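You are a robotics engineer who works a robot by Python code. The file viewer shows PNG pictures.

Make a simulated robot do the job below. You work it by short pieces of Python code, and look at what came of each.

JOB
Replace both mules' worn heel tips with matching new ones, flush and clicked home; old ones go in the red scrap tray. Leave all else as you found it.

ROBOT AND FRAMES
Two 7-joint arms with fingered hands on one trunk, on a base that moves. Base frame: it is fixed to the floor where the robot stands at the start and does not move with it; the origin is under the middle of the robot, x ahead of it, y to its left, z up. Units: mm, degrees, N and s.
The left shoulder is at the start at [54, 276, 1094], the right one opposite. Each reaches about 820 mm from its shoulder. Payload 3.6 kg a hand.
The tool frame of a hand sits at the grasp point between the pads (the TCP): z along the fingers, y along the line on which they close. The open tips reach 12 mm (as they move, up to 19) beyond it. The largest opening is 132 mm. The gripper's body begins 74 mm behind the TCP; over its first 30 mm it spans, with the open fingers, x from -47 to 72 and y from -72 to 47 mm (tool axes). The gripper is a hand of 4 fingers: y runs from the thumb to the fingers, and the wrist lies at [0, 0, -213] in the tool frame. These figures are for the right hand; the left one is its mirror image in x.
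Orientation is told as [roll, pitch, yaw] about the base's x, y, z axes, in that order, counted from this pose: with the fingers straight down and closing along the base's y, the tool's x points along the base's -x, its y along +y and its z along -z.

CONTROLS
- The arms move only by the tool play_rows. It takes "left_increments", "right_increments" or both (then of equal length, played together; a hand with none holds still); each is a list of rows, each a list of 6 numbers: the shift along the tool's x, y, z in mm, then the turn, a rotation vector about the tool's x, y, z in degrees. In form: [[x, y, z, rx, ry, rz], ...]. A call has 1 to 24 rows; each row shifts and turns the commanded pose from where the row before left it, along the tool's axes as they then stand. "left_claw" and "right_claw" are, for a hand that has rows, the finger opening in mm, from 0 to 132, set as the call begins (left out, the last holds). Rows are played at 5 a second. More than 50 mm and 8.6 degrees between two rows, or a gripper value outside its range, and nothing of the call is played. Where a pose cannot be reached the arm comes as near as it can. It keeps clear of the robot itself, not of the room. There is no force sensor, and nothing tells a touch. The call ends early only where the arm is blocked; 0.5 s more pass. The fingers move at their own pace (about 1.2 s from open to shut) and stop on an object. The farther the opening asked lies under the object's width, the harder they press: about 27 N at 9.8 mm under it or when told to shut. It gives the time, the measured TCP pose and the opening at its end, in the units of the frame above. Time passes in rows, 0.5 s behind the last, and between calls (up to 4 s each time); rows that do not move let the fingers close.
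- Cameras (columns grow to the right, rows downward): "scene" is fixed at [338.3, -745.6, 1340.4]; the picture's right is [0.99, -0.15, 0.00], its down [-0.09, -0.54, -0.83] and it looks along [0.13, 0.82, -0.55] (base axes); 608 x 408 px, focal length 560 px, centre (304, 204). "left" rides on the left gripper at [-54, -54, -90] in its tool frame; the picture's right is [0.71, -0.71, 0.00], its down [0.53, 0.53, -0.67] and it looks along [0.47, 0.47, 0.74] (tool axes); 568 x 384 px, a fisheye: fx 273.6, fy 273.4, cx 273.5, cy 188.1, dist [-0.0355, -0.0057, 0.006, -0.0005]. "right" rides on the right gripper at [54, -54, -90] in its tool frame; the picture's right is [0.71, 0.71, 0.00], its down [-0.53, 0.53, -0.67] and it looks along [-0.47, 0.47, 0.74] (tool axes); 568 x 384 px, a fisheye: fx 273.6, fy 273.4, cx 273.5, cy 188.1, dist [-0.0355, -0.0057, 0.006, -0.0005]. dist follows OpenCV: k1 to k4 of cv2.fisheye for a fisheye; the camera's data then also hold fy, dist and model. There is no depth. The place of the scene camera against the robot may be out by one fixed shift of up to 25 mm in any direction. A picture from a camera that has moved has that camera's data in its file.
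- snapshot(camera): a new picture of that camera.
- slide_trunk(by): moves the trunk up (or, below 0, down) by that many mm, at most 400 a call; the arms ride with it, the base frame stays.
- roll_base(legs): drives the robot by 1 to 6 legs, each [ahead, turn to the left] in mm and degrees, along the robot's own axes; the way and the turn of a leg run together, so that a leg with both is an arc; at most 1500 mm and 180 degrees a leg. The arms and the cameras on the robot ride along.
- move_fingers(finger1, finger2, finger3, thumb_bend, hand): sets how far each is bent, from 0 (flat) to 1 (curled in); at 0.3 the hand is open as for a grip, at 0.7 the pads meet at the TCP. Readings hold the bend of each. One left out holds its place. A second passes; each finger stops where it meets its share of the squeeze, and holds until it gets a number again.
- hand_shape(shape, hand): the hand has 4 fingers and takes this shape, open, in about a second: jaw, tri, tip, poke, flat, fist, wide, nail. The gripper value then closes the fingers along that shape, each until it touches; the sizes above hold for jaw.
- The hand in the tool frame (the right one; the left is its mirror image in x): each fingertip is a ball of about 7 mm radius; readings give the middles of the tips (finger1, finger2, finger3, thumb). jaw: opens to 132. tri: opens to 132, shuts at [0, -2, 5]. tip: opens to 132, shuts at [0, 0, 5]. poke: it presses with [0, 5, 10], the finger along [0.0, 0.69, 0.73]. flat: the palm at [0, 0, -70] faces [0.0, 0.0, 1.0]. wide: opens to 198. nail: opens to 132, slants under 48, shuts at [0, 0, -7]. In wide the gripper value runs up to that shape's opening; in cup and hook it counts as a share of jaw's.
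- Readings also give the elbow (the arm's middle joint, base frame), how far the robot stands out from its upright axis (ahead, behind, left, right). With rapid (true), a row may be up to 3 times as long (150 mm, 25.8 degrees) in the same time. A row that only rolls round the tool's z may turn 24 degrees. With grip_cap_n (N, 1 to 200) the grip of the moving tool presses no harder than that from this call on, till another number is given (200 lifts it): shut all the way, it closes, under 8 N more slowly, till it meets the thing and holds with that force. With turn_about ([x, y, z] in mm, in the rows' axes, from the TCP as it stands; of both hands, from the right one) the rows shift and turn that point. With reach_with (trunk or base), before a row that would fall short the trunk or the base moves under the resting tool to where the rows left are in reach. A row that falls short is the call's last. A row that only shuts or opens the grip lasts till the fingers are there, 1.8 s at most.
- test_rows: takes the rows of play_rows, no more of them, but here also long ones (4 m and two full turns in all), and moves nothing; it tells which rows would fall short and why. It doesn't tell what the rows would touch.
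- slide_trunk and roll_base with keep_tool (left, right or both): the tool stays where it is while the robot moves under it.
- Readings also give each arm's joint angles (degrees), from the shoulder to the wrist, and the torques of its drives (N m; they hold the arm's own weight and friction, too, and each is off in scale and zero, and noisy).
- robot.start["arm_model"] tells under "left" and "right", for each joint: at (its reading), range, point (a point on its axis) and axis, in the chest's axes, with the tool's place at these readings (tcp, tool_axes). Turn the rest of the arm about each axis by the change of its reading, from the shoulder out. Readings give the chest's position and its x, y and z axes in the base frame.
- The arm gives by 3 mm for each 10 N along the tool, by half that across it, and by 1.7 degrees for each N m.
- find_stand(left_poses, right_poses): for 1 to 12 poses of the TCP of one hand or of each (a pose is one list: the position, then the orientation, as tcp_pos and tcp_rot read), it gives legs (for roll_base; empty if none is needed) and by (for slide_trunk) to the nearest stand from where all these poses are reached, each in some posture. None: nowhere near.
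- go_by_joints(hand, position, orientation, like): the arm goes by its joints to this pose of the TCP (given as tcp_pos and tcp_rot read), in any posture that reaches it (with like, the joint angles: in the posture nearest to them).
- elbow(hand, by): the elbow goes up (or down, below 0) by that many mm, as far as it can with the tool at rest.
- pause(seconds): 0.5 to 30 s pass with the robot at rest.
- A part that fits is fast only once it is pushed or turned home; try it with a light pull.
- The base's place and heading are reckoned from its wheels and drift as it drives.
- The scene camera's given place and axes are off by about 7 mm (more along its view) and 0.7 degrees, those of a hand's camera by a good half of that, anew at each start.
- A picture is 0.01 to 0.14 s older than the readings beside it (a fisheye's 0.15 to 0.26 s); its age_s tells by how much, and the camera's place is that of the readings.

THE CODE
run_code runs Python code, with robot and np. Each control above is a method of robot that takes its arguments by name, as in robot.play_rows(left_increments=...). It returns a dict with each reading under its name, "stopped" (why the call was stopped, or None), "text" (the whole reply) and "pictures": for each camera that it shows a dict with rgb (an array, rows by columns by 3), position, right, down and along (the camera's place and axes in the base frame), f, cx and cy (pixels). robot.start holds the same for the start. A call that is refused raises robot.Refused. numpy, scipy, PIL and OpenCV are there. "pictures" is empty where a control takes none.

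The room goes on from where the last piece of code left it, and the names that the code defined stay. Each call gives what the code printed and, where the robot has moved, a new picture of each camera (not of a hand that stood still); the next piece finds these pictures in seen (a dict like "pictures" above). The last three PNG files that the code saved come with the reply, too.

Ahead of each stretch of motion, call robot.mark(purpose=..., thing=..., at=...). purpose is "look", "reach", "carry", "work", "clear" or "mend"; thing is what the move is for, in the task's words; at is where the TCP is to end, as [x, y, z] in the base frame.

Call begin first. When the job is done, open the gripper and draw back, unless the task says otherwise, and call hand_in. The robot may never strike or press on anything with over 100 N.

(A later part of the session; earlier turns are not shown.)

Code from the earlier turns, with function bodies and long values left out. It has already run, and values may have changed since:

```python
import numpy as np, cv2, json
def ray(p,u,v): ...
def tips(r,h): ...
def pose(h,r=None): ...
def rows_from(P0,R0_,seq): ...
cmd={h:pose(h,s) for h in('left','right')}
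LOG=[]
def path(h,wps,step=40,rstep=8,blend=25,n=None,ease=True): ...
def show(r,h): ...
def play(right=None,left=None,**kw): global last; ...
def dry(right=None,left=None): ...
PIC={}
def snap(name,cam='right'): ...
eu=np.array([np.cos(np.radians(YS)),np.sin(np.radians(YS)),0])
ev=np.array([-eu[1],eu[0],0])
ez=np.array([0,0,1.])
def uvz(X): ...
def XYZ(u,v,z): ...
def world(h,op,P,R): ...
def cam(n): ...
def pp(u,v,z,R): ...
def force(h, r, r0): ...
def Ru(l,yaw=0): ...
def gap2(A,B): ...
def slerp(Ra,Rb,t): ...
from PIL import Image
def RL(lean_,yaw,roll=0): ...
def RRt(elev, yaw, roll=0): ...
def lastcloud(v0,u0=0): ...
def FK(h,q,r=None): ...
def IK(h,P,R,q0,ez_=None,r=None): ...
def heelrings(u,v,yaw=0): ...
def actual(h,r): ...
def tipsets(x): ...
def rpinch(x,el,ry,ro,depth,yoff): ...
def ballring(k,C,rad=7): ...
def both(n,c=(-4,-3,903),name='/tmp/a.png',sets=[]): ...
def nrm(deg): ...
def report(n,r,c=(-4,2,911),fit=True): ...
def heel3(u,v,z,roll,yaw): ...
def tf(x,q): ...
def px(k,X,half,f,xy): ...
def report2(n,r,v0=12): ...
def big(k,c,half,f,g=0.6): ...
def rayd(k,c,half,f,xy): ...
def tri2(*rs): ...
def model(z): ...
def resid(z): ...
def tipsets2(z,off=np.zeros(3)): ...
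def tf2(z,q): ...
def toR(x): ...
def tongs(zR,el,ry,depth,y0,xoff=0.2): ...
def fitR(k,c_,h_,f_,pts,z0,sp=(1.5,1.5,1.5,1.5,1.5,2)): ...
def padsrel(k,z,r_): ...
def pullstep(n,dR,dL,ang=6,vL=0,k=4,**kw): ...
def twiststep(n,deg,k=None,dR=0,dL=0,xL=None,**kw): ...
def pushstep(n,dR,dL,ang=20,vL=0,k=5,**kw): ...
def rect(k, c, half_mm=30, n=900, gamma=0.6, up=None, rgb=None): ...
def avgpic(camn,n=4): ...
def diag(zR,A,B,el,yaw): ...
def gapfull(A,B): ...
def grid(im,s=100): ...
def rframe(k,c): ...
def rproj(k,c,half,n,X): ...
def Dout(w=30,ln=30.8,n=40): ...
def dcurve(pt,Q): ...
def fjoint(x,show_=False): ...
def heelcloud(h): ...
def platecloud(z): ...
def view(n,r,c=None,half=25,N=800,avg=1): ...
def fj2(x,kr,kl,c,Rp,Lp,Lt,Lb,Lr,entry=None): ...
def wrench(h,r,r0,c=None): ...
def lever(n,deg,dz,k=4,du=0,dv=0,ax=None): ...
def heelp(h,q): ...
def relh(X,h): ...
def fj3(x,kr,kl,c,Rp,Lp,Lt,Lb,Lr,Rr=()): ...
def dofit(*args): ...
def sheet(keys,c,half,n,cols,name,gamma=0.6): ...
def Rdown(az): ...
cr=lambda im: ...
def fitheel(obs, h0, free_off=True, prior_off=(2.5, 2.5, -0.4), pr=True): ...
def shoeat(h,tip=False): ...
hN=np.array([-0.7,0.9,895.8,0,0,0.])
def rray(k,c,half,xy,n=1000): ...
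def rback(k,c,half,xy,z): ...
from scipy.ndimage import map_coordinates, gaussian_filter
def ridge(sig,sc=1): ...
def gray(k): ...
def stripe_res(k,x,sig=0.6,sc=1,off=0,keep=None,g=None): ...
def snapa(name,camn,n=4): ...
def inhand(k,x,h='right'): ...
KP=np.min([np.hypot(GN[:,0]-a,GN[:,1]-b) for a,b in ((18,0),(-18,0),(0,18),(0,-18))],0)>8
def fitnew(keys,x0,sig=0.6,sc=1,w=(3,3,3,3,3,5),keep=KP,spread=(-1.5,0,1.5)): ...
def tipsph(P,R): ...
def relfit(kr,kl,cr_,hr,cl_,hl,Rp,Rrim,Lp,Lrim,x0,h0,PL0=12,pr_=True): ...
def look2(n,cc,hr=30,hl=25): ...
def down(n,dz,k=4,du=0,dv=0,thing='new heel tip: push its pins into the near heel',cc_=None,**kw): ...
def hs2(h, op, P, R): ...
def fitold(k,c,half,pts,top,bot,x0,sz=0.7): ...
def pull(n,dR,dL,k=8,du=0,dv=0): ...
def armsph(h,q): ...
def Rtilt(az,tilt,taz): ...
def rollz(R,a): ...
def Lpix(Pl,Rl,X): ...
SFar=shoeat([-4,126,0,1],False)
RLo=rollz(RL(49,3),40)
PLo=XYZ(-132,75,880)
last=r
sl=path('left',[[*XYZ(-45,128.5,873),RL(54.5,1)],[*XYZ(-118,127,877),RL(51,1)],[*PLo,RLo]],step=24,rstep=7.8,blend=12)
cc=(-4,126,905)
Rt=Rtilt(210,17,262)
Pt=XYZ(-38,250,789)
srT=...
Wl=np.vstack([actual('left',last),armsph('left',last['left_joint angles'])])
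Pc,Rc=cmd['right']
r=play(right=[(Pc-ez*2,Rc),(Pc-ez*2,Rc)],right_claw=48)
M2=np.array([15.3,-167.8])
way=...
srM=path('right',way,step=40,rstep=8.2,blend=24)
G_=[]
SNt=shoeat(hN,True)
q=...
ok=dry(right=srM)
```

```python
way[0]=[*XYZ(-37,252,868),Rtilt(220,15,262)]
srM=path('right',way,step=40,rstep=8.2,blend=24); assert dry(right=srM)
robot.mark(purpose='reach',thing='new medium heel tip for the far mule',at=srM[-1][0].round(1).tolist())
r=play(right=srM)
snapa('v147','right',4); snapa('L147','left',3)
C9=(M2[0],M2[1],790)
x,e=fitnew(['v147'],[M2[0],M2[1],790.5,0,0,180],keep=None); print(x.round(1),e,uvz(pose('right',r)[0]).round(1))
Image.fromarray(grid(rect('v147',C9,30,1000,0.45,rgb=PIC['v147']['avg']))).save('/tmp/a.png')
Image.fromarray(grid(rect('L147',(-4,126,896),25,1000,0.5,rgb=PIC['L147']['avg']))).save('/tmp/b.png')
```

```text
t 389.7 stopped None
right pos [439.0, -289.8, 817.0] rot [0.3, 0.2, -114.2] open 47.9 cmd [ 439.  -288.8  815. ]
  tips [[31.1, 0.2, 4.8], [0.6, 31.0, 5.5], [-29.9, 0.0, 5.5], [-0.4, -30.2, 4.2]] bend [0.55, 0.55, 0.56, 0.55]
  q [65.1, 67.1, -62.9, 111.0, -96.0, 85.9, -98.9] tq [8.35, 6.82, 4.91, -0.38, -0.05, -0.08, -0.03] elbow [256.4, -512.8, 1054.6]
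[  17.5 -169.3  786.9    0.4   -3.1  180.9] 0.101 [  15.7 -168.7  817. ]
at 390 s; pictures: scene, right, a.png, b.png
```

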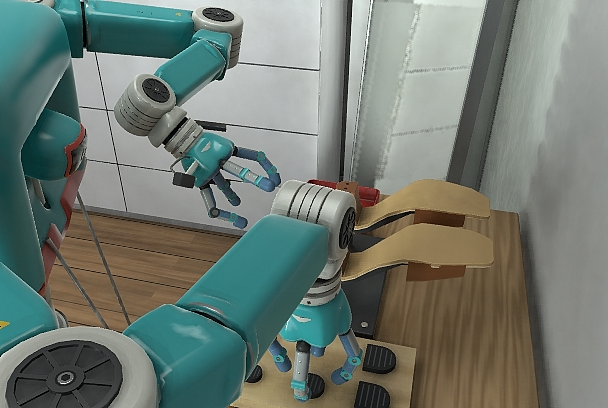

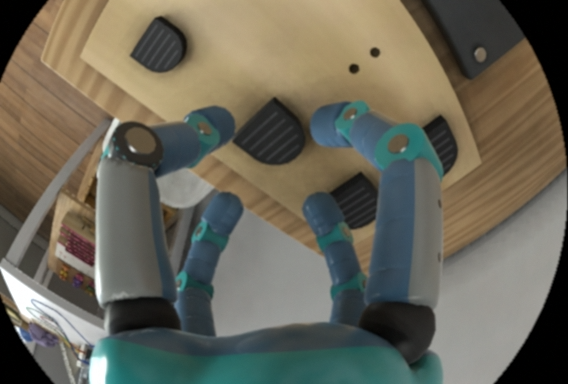

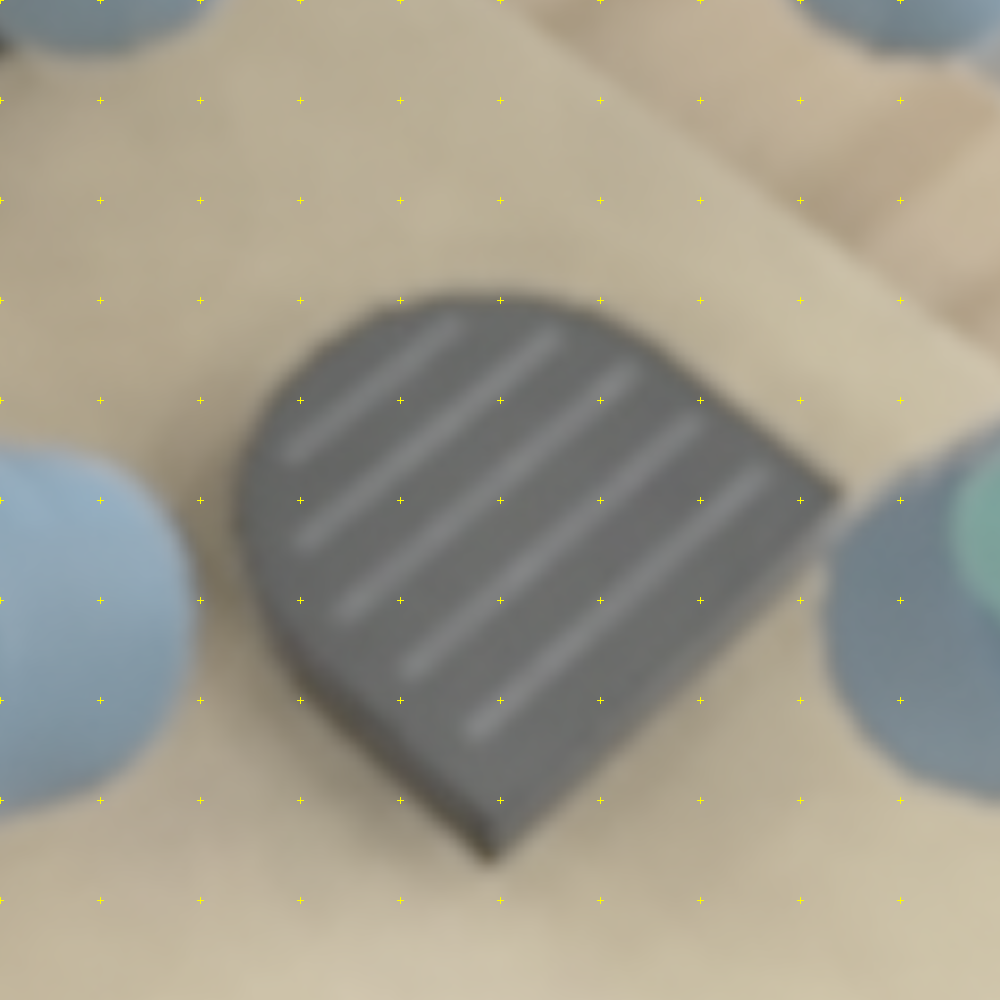

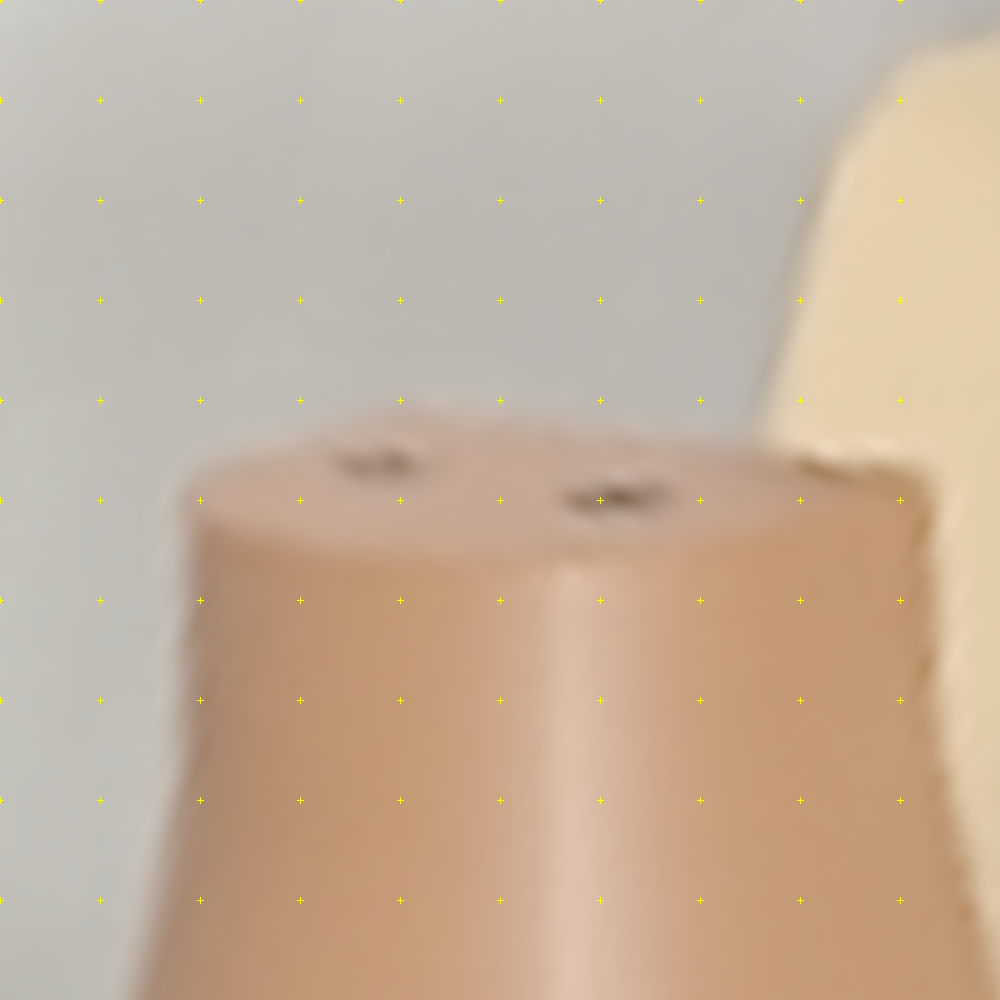

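```python
p=cam('v147')
def back(k,xy,z):
    p=cam(k); d=np.ravel(ray(p,*xy))[-3:]; o=np.array(p['position']); return uvz(o+d*(z-o[2])/d[2])
g=gaussian_filter(gray('v147'),1.0)
def darkc(g,x,y,r=6):
    w=g[y-r:y+r+1,x-r:x+r+1]; w=np.clip(np.percentile(w,80)-w-8,0,None); yy,xx=np.mgrid[-r:r+1,-r:r+1]; return x+(w*xx).sum()/w.sum(),y+(w*yy).sum()/w.sum()
a,b=darkc(g,354,68,9),darkc(g,375,52,9); print(back('v147',a,783.5).round(1),back('v147',b,783.5).round(1))
Pm2=XYZ(16.0,-167.8,792.3)
robot.mark(purpose='reach',thing='new medium heel tip for the far mule',at=Pm2.round(1).tolist())
rprev=last
r=play(right=path('right',[[*Pm2,Rdown(359.5)]],step=8),right_claw=42)
print(np.round([uvz(t) for t in tips(r,'right')],1),uvz(pose('right',r)[0]).round(1),force('right',r,rprev))
snapa('v148','right',4); x,e=fitnew(['v148'],[16,-168,790,0,0,180],keep=None); print(x.round(1),e,inhand('v148',x)[0], 'm1 was',inhand('v127',fitnew(['v127'],[16,-104.5,791,0,0,1],keep=None)[0])[0])
Image.fromarray(np.hstack([rect('v148',tuple(x[:3]),30,800,0.45),rect('v127',(16,-104,791),30,800,0.45)])).save('/tmp/a.png')
```

```text
[  15.8 -114.4  783.5] [  15.7 -100.8  783.5]
t 390.9 stopped None
right pos [441.5, -290.3, 795.2] rot [0.1, 0.1, -114.2] open 41.9 cmd [ 439.7 -289.1  792.3]
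  tips [[27.6, 0.6, 4.8], [-0.5, 26.1, 4.9], [-26.3, 1.0, 5.0], [0.2, -27.0, 5.3]] bend [0.58, 0.58, 0.58, 0.57]
  q [63.1, 65.7, -64.2, 109.8, -98.6, 83.9, -99.1] tq [8.21, 6.5, 4.35, -0.52, -0.25, -0.11, -0.08] elbow [256.5, -515.0, 1041.3]
[[  18.9 -140.5  790.4]
 [  44.3 -168.7  790.3]
 [  19.1 -194.4  790.2]
 [  -8.8 -167.8  789.9]] [  18.2 -168.1  795.2] [ 0.9  0.4 -1.8]
[  14.3 -170.6  788.   -80.5  -48.3  152.7] 0.388 [-2.45 -3.87  7.23] m1 was [-1.24  1.04  3.45]
at 391 s; pictures: scene, right, a.png
```

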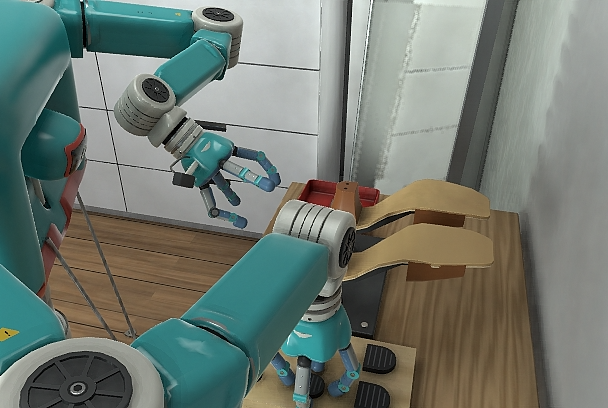

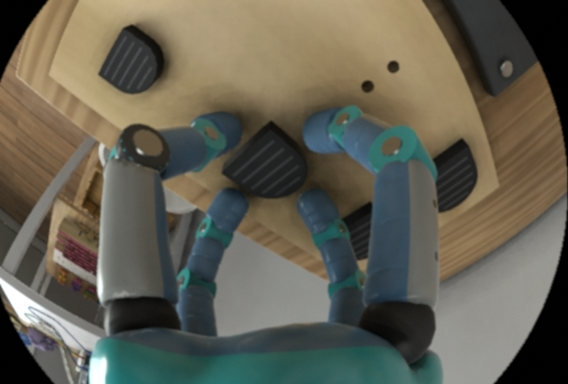

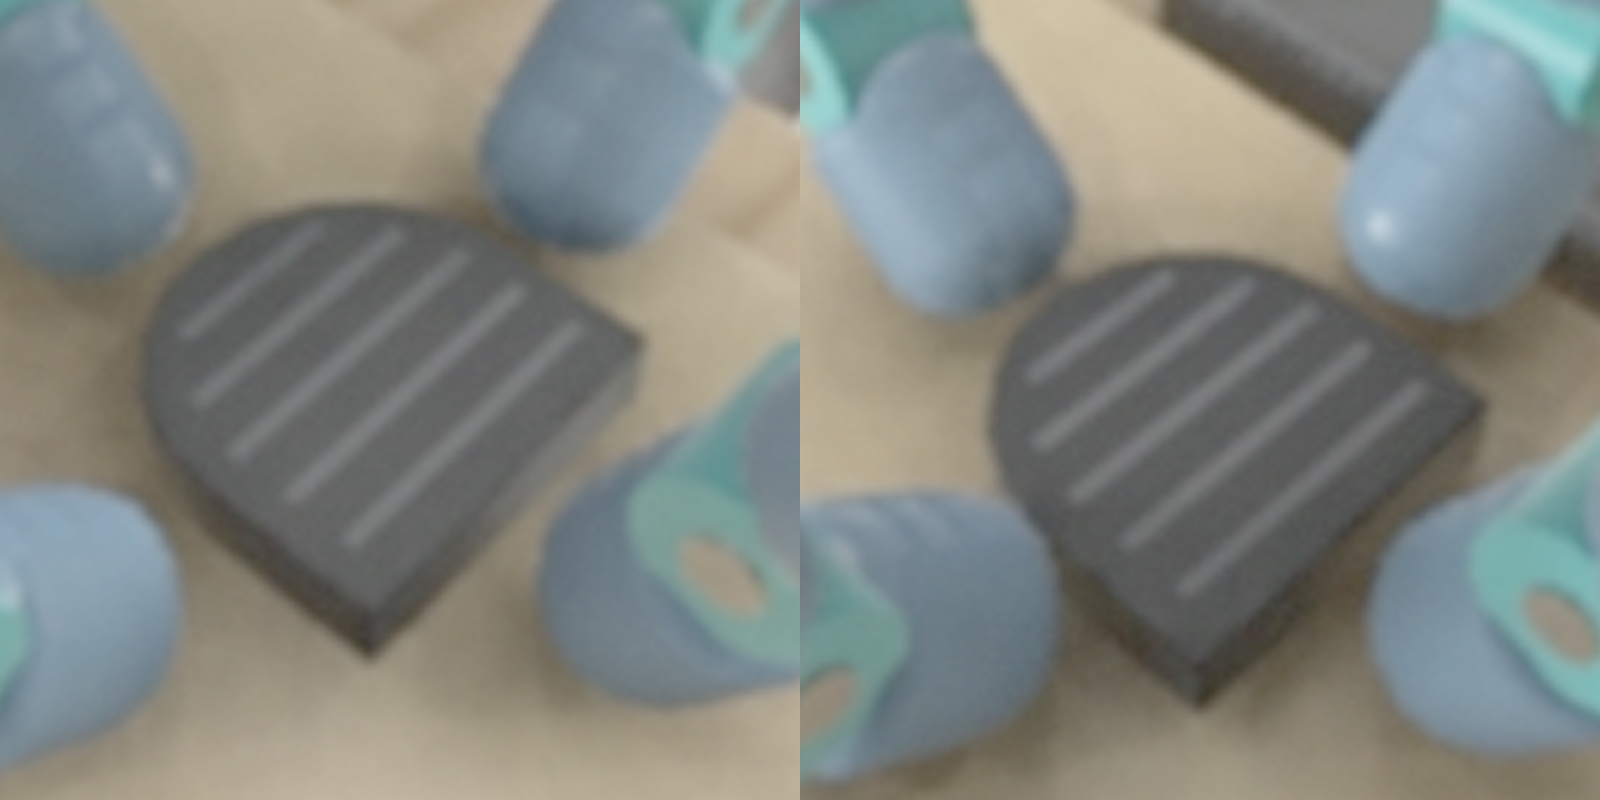

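```python
def handfit(k,q0=(0,0,2.5),keep=KP,ref='v127'):
    # tip pose in the hand's frame: reuse the camera data of a reference picture
    p=dict(PIC[ref]); p['rgb']=PIC[k]['rgb']; p['avg']=PIC[k].get('avg',PIC[k]['rgb']); PIC['vtmp']=p
    P,R=pose('right',p['r']); c=uvz(P+R@np.array(q0,float)); best=None
    for dv in (-1.5,1.5):
        x,e=fitnew(['vtmp'],[c[0],c[1]+dv,c[2],-1.5,0,1],keep=keep)
        if best is None or e<best[1]: best=(x,e)
    return (*inhand('vtmp',best[0]),best[1])
print(handfit('v127',keep=None)); print(handfit('v148',(0,-1,4.5),keep=None))
```

```text
(array([-1.22,  1.01,  3.41]), array([-1.8, -0.4,  1.5]), 0.083)
(array([-2.37,  0.42,  3.39]), array([-1.7, -0.5,  1.4]), 0.082)
at 391 s; pictures: none, as the robot has not moved
```

```python
Pc,Rc=cmd['right']; Pn=Pc-1.4*ev-0.3*eu
robot.mark(purpose='reach',thing='new medium heel tip: grip it',at=Pn.round(1).tolist())
r=play(right=[(Pn,Rc)]*2,right_claw=20,grip_cap_n=12)
snapa('v149','right',3); hf=handfit('v149',(-1,0,2)); print(hf)
if hf[2]<0.12 and abs(hf[1][0]+2)<4 and abs(hf[1][1])<4:
    rprev=last
    robot.mark(purpose='carry',thing='new medium heel tip for the far mule',at=(Pn+ez*22).round(1).tolist())
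    r=play(right=[(Pn+ez*d,Rc) for d in (4,11,18,22)]); print(force('right',r,rprev))
    snapa('v150','right',3); print(handfit('v150',(-1,0,2)))
```

```text
t 391.6 stopped None
right pos [439.7, -290.0, 792.7] rot [0.1, 0.1, -114.2] open 33.3 cmd [ 438.8 -290.3  792.3]
  tips [[20.1, 0.4, 4.3], [-0.2, 19.8, 4.2], [-19.8, -0.1, 4.4], [-0.1, -20.1, 3.8]] bend [0.62, 0.63, 0.63, 0.6]
  q [62.9, 66.0, -64.2, 110.2, -98.7, 83.7, -99.0] tq [8.23, 7.79, 5.1, 0.09, -0.03, -0.14, -0.05] elbow [258.7, -513.0, 1042.9]
(array([-1.67,  0.5 ,  2.49]), array([-2.7, -0.4,  2.1]), 0.097)
t 392.7 stopped None
right pos [438.5, -291.2, 815.2] rot [0.0, 0.1, -114.0] open 31.8 cmd [ 438.8 -290.3  814.3]
  tips [[20.1, 0.4, 4.3], [-0.2, 19.8, 4.2], [-19.8, -0.1, 4.4], [-0.1, -20.1, 3.8]] bend [0.62, 0.63, 0.63, 0.6]
  q [64.7, 67.2, -62.8, 111.0, -96.2, 85.7, -99.0] tq [8.33, 7.61, 4.9, -0.17, 0.05, -0.02, -0.03] elbow [257.1, -517.2, 1052.4]
[-0.3 -0.6  0.1]
(array([-1.43,  0.35,  2.37]), array([-2.3, -0.5,  2.8]), 0.092)
at 393 s; pictures: scene, right
```

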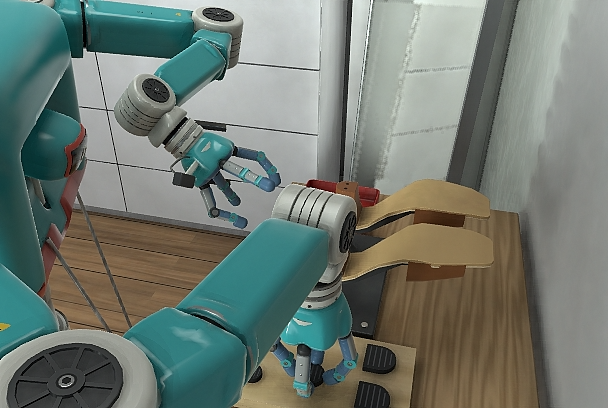

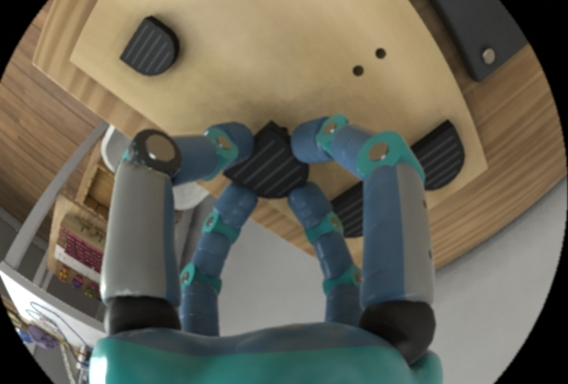

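```python
import inspect
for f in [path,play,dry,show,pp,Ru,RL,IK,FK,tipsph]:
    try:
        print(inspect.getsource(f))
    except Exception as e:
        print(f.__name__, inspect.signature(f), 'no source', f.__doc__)
print(type(LOG),len(LOG))
for i,l in enumerate(LOG[-30:]):
    if isinstance(l,dict):
        print(len(LOG)-30+i,l.get('clock'),uvz(np.array(l['right_tcp_pos'])).round(1),l['right_tcp_rot'],l['right_opening'],l['right_joint angles'])
    else: print(type(l), str(l)[:200])
print(cc)
```

```text
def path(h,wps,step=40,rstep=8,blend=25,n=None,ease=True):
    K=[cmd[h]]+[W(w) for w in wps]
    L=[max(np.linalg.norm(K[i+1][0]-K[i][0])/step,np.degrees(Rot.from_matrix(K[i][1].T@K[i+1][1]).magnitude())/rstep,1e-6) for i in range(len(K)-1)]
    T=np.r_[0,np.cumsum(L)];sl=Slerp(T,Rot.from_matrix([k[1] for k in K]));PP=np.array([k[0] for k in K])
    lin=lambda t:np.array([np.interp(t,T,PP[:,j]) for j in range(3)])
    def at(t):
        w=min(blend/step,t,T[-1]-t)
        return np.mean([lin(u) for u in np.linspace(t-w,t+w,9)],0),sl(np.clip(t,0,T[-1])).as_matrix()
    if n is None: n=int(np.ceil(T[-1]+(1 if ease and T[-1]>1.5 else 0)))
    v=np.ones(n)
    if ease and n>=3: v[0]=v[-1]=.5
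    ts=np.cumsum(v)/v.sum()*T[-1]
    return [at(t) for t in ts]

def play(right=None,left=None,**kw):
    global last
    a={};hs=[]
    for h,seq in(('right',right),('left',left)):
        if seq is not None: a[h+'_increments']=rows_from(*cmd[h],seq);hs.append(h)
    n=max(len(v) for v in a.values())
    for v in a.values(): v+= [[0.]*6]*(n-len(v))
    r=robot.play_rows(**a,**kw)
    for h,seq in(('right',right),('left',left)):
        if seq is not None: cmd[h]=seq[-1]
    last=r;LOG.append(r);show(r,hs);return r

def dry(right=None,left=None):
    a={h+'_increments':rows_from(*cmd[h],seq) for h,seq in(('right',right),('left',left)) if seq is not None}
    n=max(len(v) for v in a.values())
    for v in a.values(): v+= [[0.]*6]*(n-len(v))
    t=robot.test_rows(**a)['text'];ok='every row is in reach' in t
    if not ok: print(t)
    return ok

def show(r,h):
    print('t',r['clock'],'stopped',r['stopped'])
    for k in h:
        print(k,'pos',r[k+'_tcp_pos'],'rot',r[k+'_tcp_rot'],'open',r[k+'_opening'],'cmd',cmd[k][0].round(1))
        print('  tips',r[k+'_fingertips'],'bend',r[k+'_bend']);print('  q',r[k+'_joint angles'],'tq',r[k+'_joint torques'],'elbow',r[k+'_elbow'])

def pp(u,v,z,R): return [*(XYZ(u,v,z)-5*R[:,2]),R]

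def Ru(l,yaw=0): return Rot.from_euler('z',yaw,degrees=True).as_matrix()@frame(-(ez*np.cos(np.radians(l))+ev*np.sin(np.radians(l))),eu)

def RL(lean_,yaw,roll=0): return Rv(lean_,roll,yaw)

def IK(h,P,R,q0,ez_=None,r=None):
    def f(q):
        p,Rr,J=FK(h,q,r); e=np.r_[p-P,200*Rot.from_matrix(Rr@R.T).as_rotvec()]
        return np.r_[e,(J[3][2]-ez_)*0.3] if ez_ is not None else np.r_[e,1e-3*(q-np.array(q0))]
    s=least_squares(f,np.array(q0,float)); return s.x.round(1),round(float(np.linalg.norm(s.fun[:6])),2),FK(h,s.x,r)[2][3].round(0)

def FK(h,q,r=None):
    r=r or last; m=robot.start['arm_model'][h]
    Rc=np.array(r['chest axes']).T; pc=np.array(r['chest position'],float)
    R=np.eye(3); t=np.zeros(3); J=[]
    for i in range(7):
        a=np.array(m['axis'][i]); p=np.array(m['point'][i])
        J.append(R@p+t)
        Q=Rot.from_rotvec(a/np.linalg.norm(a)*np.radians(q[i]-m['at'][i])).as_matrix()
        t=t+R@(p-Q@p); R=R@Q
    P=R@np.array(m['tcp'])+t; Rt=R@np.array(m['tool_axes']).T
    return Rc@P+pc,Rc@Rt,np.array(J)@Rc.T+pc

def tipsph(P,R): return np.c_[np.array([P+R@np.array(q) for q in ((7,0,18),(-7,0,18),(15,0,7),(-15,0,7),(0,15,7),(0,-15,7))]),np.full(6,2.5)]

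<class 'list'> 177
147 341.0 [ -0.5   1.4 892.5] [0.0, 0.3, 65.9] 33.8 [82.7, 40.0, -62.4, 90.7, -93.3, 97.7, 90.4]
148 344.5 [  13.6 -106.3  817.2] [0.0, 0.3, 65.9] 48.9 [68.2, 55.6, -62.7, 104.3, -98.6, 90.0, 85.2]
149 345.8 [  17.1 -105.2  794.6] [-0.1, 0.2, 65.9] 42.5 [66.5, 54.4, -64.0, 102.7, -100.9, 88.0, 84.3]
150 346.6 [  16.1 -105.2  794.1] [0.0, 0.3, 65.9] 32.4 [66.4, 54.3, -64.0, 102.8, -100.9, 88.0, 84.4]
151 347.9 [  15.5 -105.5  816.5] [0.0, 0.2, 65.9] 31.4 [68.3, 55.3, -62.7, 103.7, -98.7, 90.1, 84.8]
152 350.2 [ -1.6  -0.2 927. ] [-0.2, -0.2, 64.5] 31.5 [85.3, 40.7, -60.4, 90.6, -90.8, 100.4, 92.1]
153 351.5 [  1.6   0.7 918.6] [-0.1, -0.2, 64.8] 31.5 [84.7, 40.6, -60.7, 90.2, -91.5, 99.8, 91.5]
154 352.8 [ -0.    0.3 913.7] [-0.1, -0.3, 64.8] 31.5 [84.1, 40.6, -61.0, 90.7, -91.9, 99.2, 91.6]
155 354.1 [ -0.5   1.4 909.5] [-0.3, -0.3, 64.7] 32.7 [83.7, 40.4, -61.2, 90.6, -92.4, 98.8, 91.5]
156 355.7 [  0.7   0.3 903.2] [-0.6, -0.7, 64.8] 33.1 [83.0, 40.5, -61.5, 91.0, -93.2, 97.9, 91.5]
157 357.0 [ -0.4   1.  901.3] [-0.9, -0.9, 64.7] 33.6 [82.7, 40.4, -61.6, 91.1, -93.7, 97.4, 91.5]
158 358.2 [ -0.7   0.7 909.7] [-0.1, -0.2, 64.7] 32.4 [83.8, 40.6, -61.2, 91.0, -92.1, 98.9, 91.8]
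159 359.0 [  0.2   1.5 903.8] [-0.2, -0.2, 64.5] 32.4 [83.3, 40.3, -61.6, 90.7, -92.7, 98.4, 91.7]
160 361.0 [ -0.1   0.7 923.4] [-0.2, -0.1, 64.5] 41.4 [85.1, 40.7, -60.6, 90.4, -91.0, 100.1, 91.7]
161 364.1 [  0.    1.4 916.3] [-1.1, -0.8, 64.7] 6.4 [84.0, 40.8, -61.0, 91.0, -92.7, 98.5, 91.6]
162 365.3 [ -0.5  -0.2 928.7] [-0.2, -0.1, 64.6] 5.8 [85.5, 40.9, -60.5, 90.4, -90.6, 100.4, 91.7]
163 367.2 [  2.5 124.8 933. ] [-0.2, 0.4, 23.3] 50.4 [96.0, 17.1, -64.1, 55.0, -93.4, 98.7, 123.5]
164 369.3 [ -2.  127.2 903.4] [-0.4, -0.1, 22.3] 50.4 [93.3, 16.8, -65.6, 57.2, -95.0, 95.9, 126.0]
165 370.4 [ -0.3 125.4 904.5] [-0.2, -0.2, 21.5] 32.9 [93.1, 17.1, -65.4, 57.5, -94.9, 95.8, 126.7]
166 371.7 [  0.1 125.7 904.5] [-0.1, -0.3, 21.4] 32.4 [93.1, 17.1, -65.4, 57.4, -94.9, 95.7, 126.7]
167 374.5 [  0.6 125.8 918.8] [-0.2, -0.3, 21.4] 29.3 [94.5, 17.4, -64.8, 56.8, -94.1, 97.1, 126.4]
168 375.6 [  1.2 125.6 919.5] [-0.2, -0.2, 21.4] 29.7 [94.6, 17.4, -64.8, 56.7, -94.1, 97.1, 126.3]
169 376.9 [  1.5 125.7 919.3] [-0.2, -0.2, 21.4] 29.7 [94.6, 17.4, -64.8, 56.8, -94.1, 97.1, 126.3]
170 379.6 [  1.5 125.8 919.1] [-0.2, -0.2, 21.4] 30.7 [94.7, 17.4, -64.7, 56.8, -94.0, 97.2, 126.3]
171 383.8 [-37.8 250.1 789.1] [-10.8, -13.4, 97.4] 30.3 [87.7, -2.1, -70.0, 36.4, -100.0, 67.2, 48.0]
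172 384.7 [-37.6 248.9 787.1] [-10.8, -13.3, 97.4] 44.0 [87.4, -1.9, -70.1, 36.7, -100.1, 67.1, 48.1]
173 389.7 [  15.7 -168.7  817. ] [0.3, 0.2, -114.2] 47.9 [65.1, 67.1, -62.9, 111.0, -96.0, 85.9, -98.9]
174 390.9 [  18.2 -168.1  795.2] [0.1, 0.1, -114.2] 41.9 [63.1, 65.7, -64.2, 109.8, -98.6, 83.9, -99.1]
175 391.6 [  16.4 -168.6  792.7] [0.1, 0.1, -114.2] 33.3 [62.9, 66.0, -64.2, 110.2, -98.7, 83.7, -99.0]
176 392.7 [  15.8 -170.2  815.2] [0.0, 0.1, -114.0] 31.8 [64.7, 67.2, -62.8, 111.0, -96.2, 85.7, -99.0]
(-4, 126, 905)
at 393 s; pictures: none, as the robot has not moved
```

```python
def carry_seq():
    P0=uvz(cmd['right'][0])
    wps=[[*XYZ(14,-165,885),Rdown(325)],[*XYZ(8,-95,948),Rdown(280)],[*XYZ(2,20,950),Rdown(232)],[*XYZ(-3.5,120,945),Rdown(186)],[*XYZ(-3.5,125,925),Rdown(178.5)]]
    return path('right',wps,step=40,rstep=8.3,blend=30,n=24)
seq=carry_seq()
print(len(seq),dry(right=seq))
rows=np.array(rows_from(*cmd['right'],seq)); print(np.linalg.norm(rows[:,:3],axis=1).round(0),np.linalg.norm(rows[:,3:],axis=1).round(1))
Lh=actual('left',last); La=armsph('left',last['left_joint angles'])
q=last['right_joint angles']
for P,R in seq:
    S=np.vstack([world('right',[27]*4,P,R),tipsph(P,R)])
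    q,e,el=IK('right',P,R,q)
    print(uvz(P).round(0),'near',gap2(S,shoeat([-0.7,0.9,0,0],True))[0],'far',gap2(S,shoeat([-4,126,0,0]))[0],'L',gap2(S,Lh)[0],gap2(S,La)[0],gap2(armsph('right',q),La)[0],q[6])
```

```text
24 True
[ 8. 16. 16. 16. 15. 16. 17. 17. 17. 16. 16. 18. 19. 19. 19. 19. 18. 17. 17. 17. 17. 17. 15. 11.] [3.9 7.9 7.9 7.9 7.9 7.9 7.9 7.9 7.9 7.9 7.9 7.9 7.9 7.9 7.9 7.9 7.9 7.9 7.9 7.9 7.9 7.9 7.9 3.9]
[  16. -169.  822.] near 77.9 far 197.5 L 99.8 214.5 266.4 -94.6
[  15. -168.  838.] near 72.3 far 192.3 L 94.6 213.4 265.6 -86.5
[  15. -167.  855.] near 71.8 far 188.7 L 94.1 215.1 265.6 -78.4
[  14. -166.  871.] near 76.3 far 188.2 L 98.2 219.6 266.2 -70.3
[  14. -162.  885.] near 81.8 far 187.4 L 103.7 224.7 264.8 -61.9
[  13. -151.  897.] near 85.1 far 179.6 L 107.7 228.6 259.9 -53.1
[  12. -139.  908.] near 89.4 far 172.6 L 113.6 233.5 254.5 -44.1
[  11. -127.  919.] near 80.9 far 168.5 L 105.6 228.4 249.1 -35.2
[  10. -115.  930.] near 74.6 far 167.2 L 99.1 223.9 244.6 -26.5
[   9. -102.  941.] near 69.0 far 168.0 L 96.1 221.2 240.7 -17.8
[  8. -87. 947.] near 59.2 far 165.4 L 93.5 209.5 235.0 -9.1
[  7. -69. 948.] near 46.2 far 150.1 L 85.1 194.3 226.0 -0.5
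[  6. -50. 949.] near 36.8 far 135.6 L 66.9 181.4 217.5 7.9
[  5. -31. 949.] near 29.5 far 121.7 L 53.4 171.4 210.5 16.1
[  4. -12. 949.] near 26.0 far 107.6 L 47.3 164.7 204.4 24.0
[  3.   7. 950.] near 26.6 far 92.7 L 49.5 161.5 199.1 31.8
[  2.  25. 950.] near 26.6 far 78.6 L 55.0 161.9 194.6 39.3
[  1.  42. 949.] near 32.8 far 65.1 L 49.2 165.4 191.7 46.6
[ -0.  59. 948.] near 41.2 far 51.4 L 49.4 159.1 189.5 53.7
[ -1.  76. 947.] near 50.9 far 40.7 L 56.7 152.6 188.1 60.6
[ -2.  94. 946.] near 63.1 far 30.8 L 69.7 149.3 188.4 67.2
[ -3. 110. 945.] near 75.9 far 27.8 L 85.3 149.5 189.4 73.5
[ -4. 122. 935.] near 80.2 far 18.3 L 78.8 152.5 181.0 80.2
[ -4. 125. 925.] near 76.1 far 9.4 L 74.6 154.8 175.1 83.9
at 393 s; pictures: scene
```

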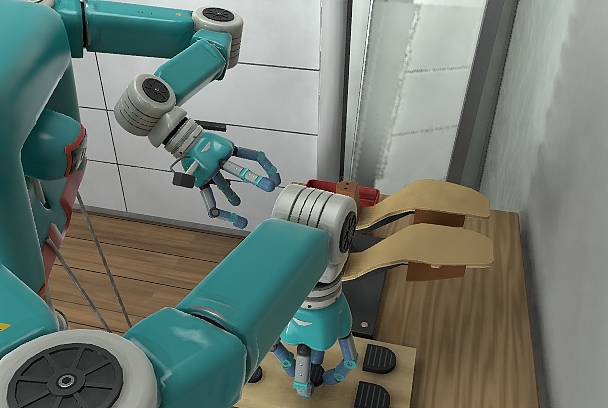

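```python
robot.mark(purpose='carry',thing='new heel tip: to the far mule\'s heel',at=seq[-1][0].round(1).tolist())
r=play(right=seq)
cc=(-4,126,905)
look2(151,cc)
print(handfit('v151'))
```

```text
t 398.0 stopped None
right pos [541.7, -15.0, 925.0] rot [-0.3, -0.3, 64.2] open 32.2 cmd [540.9 -13.7 925. ]
  tips [[20.1, 0.4, 4.3], [-0.2, 19.8, 4.2], [-19.8, -0.1, 4.4], [-0.1, -20.1, 3.8]] bend [0.62, 0.63, 0.63, 0.6]
  q [97.0, 18.8, -68.4, 58.0, -89.7, 95.4, 84.3] tq [11.78, 5.57, 3.93, -0.77, -0.07, 0.01, -0.09] elbow [368.6, -243.9, 1113.5]
(array([-1.8 ,  0.63,  2.69]), array([-2.5, -0.4,  3.1]), 0.092)
at 398 s; pictures: scene, right, a.png, b.png
```

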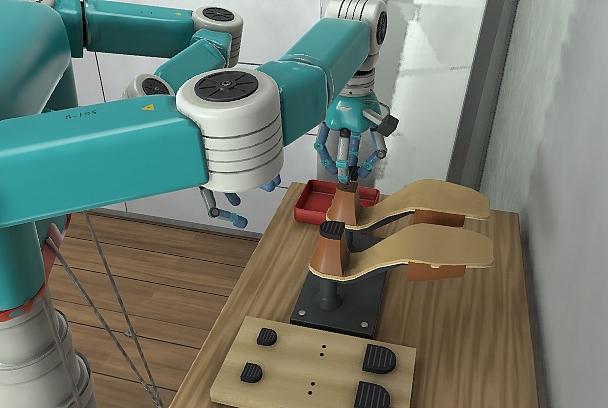

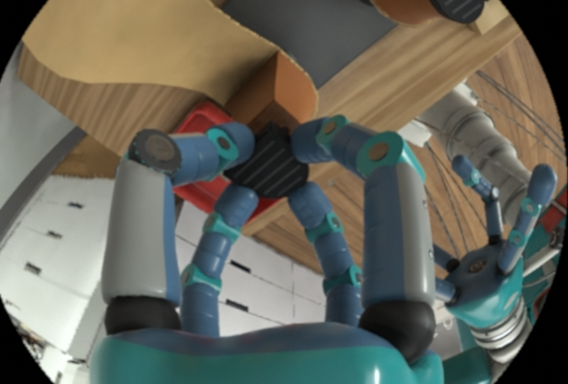

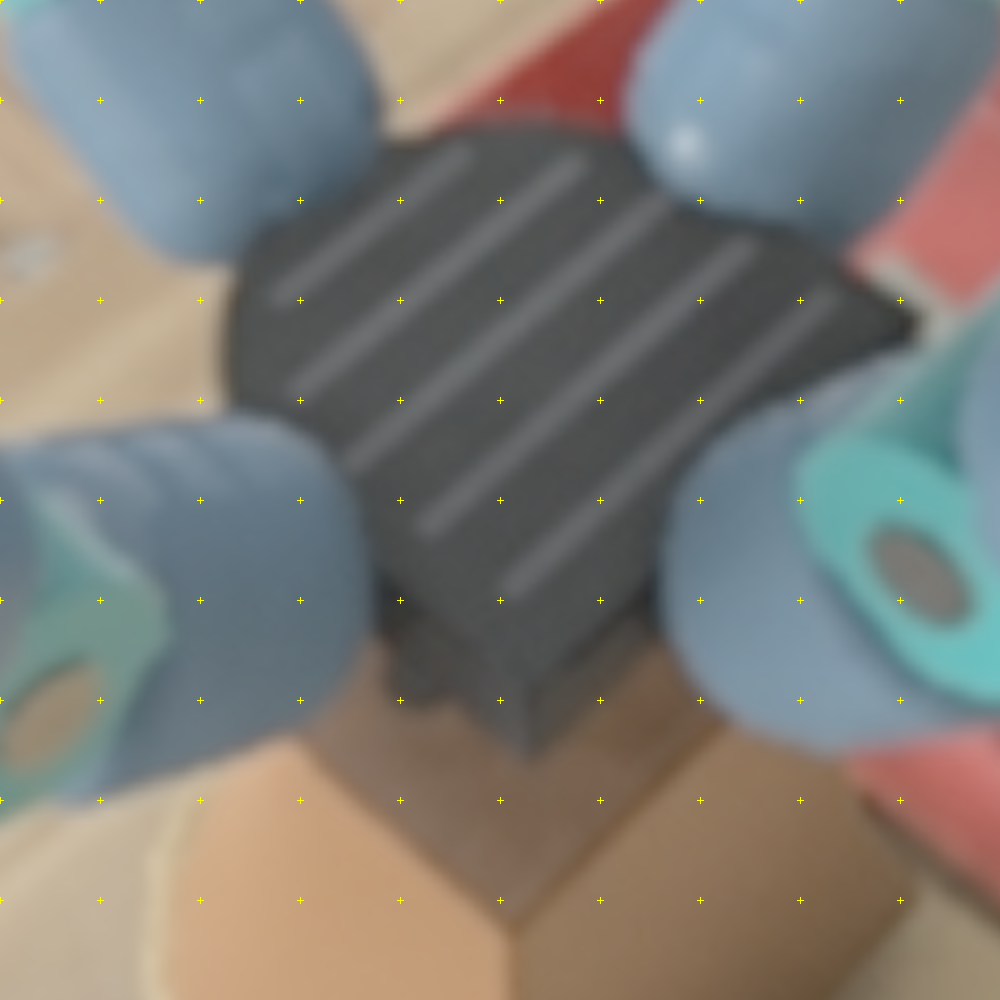

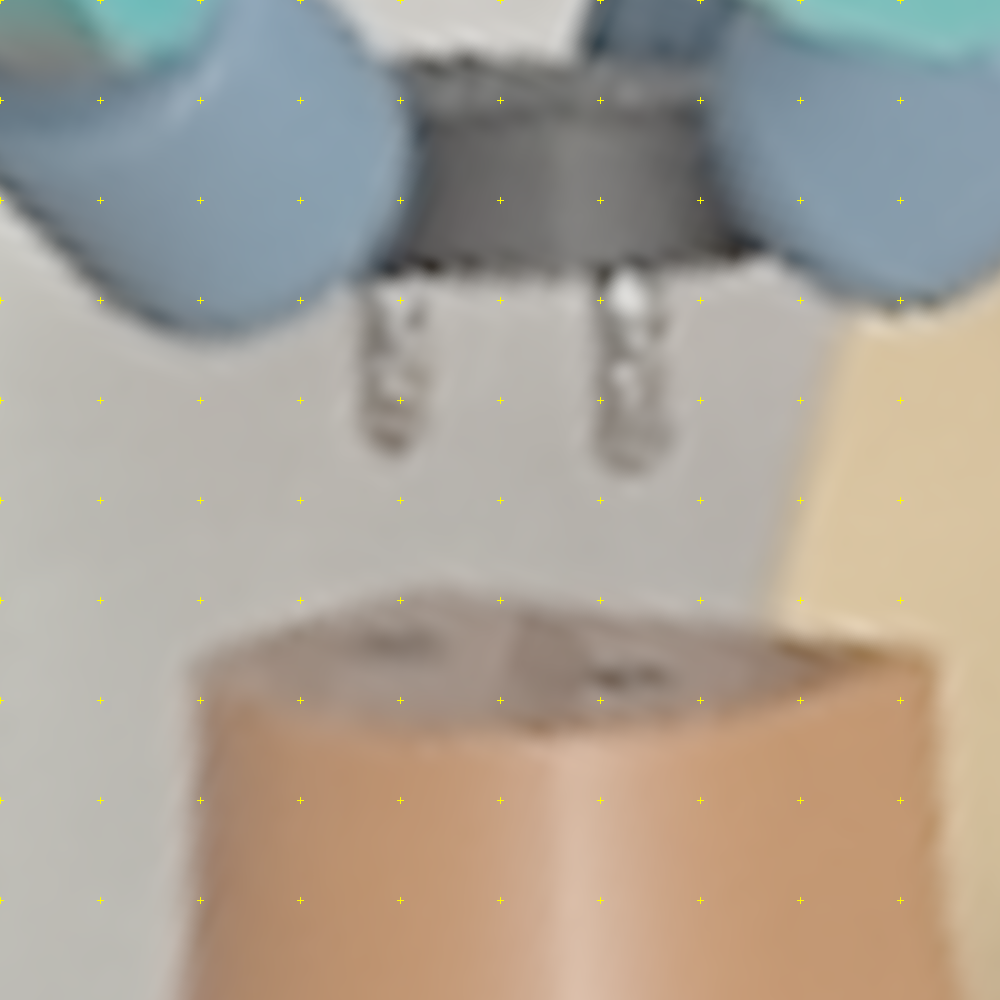

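```python
c=uvz(pose('right',last)[0]); x0,e=fitnew(['v151'],[c[0]-.5,c[1]+1,c[2]-2,-1.5,0,0]); print(c.round(1),x0.round(1),e)
res=relfit('v151','L151',cc,30,cc,25,dict(nfb=(530,765),fft=(920,322),hnf=(512,932)),[(310,745),(400,830),(620,830),(720,730)],
 dict(Fe=(393,460),Ne=(628,478),Fa=(397,350),Na=(630,350),fh=(393,642),nh=(628,678),hnf=(938,655),hff=(440,585,.6)),[(190,668),(400,728),(550,738),(700,722)],x0,[-4,126,896.5,0,0,0],12.3)
```

```text
[ -2.3 124.1 925. ] [ -2.6 125.9 923.   -2.2  -0.7   1.2] 0.092
tip [ -3.  125.9 922.2  -0.2   0.4   0.6] heel [ -3.3 125.8 894.5  -1.5   0.9  -0.1] Loff [1.6 1.2 1.6] dims [15.94 16.03  7.14 10.78 15.71 -0.97]
F-hole [-0.06  0.1   9.82] N-hole [ 0.44  0.11 10.09] rel rot [-1.1  0.5  2. ] res [ 0.5 -1.   0.8 -1.6  0.2  0.1  0.3  0.   0.3  0.1  0.2 -0.3  0.4  0.7  0.7  0.2  0.4  0.7 -0.8  0.7  0.  -0.5 -0.  -0.4  0.5  0.   0.9  0.2]
at 398 s; pictures: none, as the robot has not moved
```

```python
Pc,Rc=cmd['right']; Pn=Pc-0.2*eu-0.1*ev-7.6*ez
seq=path('right',[[*Pn,Rdown(177.3)]],n=3)
robot.mark(purpose='carry',thing='new heel tip: pins over the far heel\'s holes',at=Pn.round(1).tolist())
r=play(right=seq); cc=(-4,126,902); look2(152,cc)
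```

```text
t 399.1 stopped None
right pos [541.6, -14.0, 917.8] rot [-0.2, 0.0, 63.4] open 32.2 cmd [540.7 -13.7 917.4]
  tips [[20.1, 0.4, 4.3], [-0.2, 19.8, 4.2], [-19.8, -0.1, 4.4], [-0.1, -20.1, 3.8]] bend [0.62, 0.62, 0.63, 0.6]
  q [96.4, 18.5, -68.8, 57.9, -90.0, 94.9, 85.2] tq [11.53, 5.82, 4.37, -0.51, -0.07, -0.07, -0.04] elbow [365.4, -241.4, 1108.5]
at 399 s; pictures: scene, right, a.png, b.png
```

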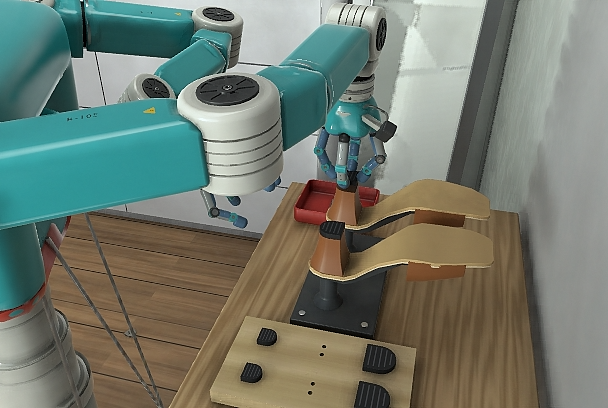

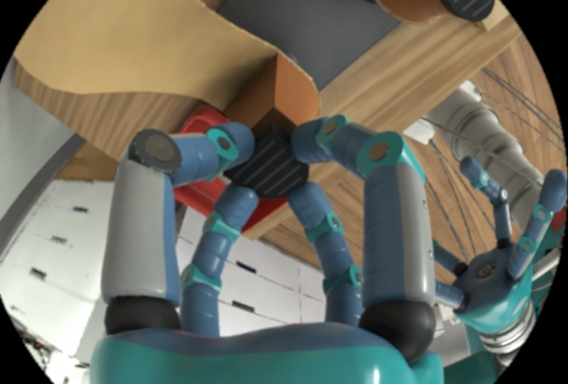

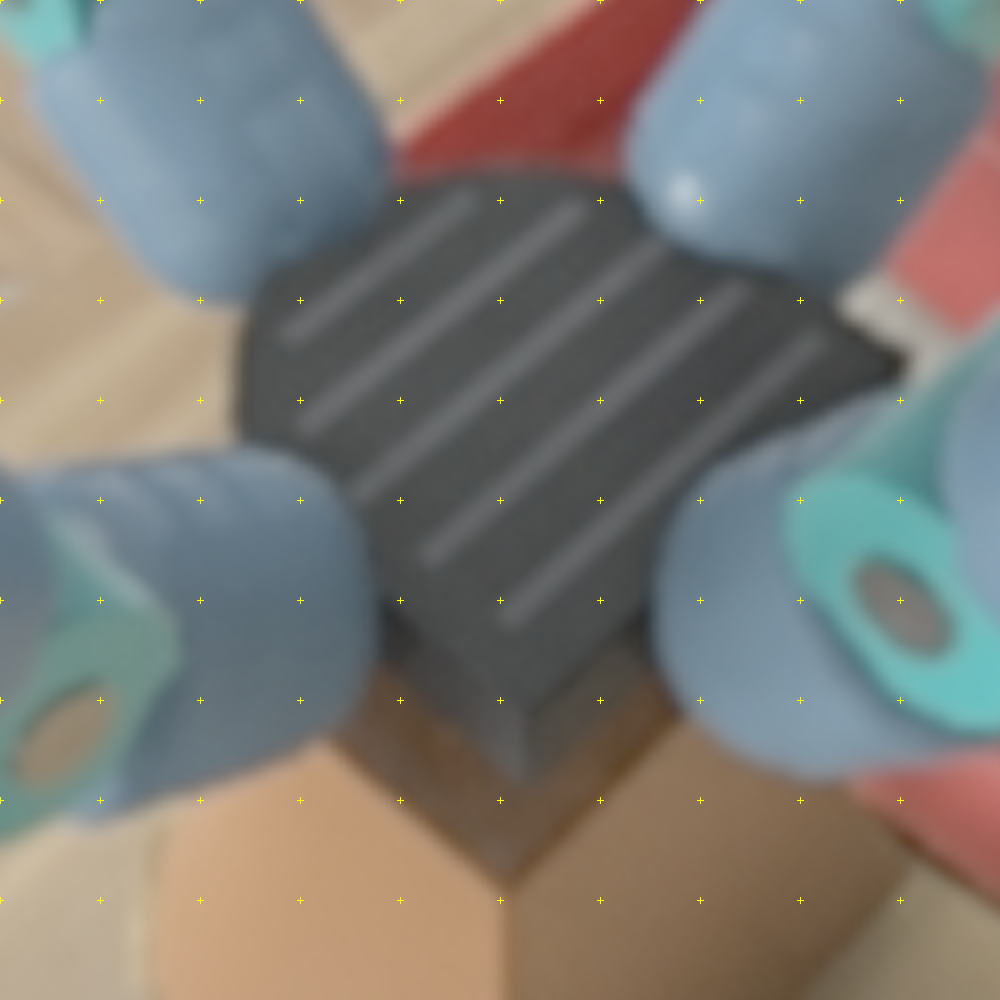

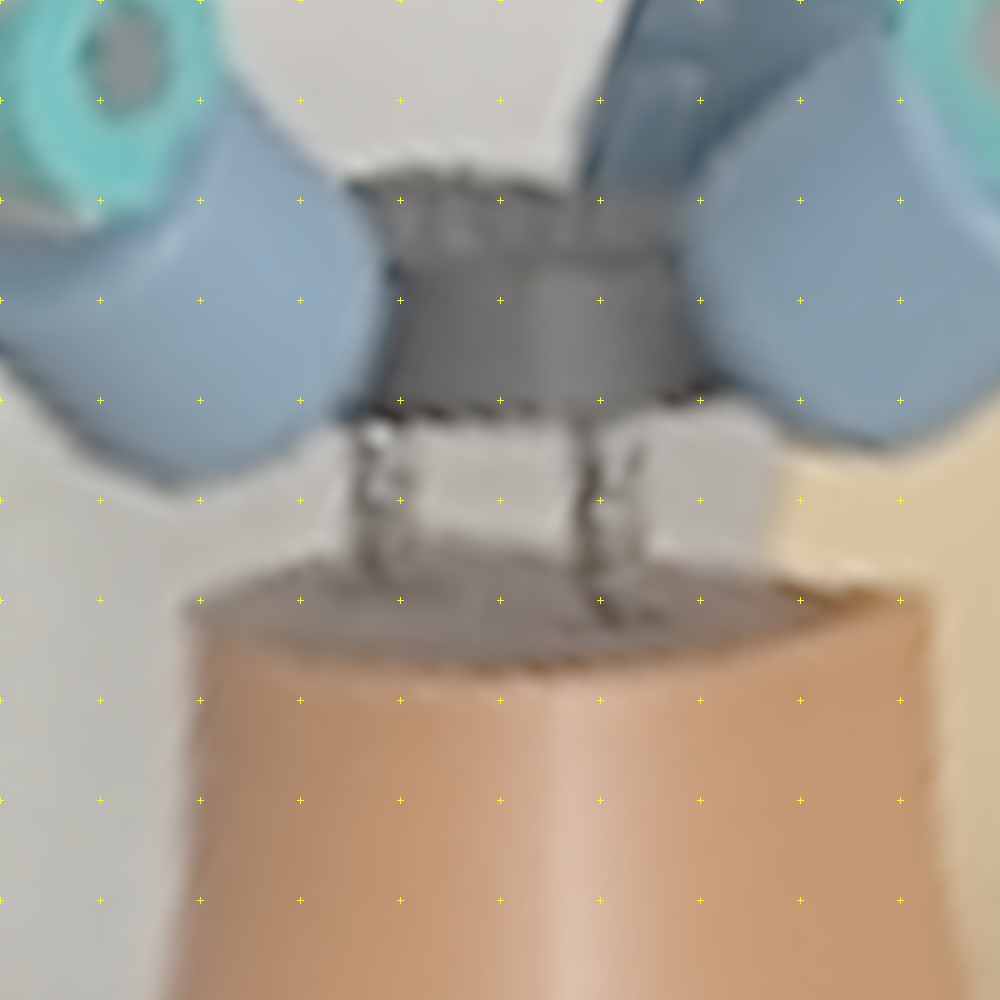

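```python
c=uvz(pose('right',last)[0]); x0,e=fitnew(['v152'],[c[0]-.5,c[1]+1,c[2]-2,-1.5,0,0]); print(c.round(1),x0.round(1),e)
res=relfit('v152','L152',cc,30,cc,25,dict(nfb=(525,785),fft=(908,358),hnf=(508,892)),[(330,745),(420,820),(600,800),(685,722)],
 dict(Fa=(384,500),Na=(611,500),fh=(387,584,.5),nh=(621,620,.5),hnf=(931,595)),[(185,610),(400,668),(550,678),(700,662)],x0,[-4,126,895.5,0,0,0],12.3)
```

```text
[ -2.8 125.  917.8] [ -3.6 127.1 914.4  -2.4  -0.5   0.4] 0.094
tip [ -3.7 126.7 914.3   0.2  -0.4  -0.6] heel [ -4.3 125.9 895.2  -0.6   0.5   0. ] Loff [2.4 1.4 0.8] dims [15.98 15.98  7.07 12.3  15.64 -1.08]
F-hole [ 0.78  0.94 -0.22] N-hole [ 0.79  0.94 -0.14] rel rot [-0.3 -0.5  0. ] res [ 1.1 -0.7  0.6 -1.  -0.1  0.5  0.6  0.2  0.2  0.7  0.4  0.1  0.2  0.6 -0.3  0.4  0.1 -0.2  0.2  0.4  0.6  0. ]
at 399 s; pictures: none, as the robot has not moved
```

```python
rfree=last
Pc,Rc=cmd['right']; d=-0.5*eu-0.7*ev
seq=[(Pc+d*0.8,Rc),(Pc+d-0.8*ez,Rc),(Pc+d-2.8*ez,Rc),(Pc+d-5.3*ez,Rc),(Pc+d-7*ez,Rc)]
robot.mark(purpose='work',thing='new heel tip: push its pins into the far heel',at=seq[-1][0].round(1).tolist())
r=play(right=seq)
def after(n,r,c_=None):
    c_=c_ or cc
    snapa('v%s'%n,'right',2); snapa('L%s'%n,'left',2)
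    Image.fromarray(np.hstack([rect('v%s'%n,c_,30,800,0.5,rgb=PIC['v%s'%n]['avg']),rect('L%s'%n,c_,25,800,0.5,rgb=PIC['L%s'%n]['avg'])])).save('/tmp/a.png')
    c=uvz(pose('right',r)[0]); x,e=fitnew(['v%s'%n],[c[0]-.5,c[1]+1,c[2]-2,-1.5,0,0])
    print('tip',x.round(1),e,inhand('v%s'%n,x),'F',force('right',r,rfree),'err',(c-uvz(cmd['right'][0])).round(1))
after(153,r)
```

```text
t 400.6 stopped None
right pos [539.7, -13.8, 913.1] rot [-0.3, 0.0, 63.4] open 32.2 cmd [540.  -14.1 910.4]
  tips [[20.1, 0.4, 4.3], [-0.2, 19.8, 4.2], [-19.8, -0.1, 4.4], [-0.1, -20.1, 3.8]] bend [0.62, 0.63, 0.63, 0.6]
  q [95.8, 18.8, -69.0, 59.0, -90.3, 94.4, 85.7] tq [9.65, 4.33, 3.13, -0.81, 0.01, -0.02, -0.03] elbow [363.2, -243.5, 1104.3]
tip [ -4.8 125.1 910.6  -1.7  -0.7   0.6] 0.093 (array([-0.67,  0.3 ,  2.47]), array([-1.7, -0.4,  3.2])) F [-0.6 -0.1 -4.5] err [-0.4  0.2  2.7]
at 401 s; pictures: scene, right, a.png
```

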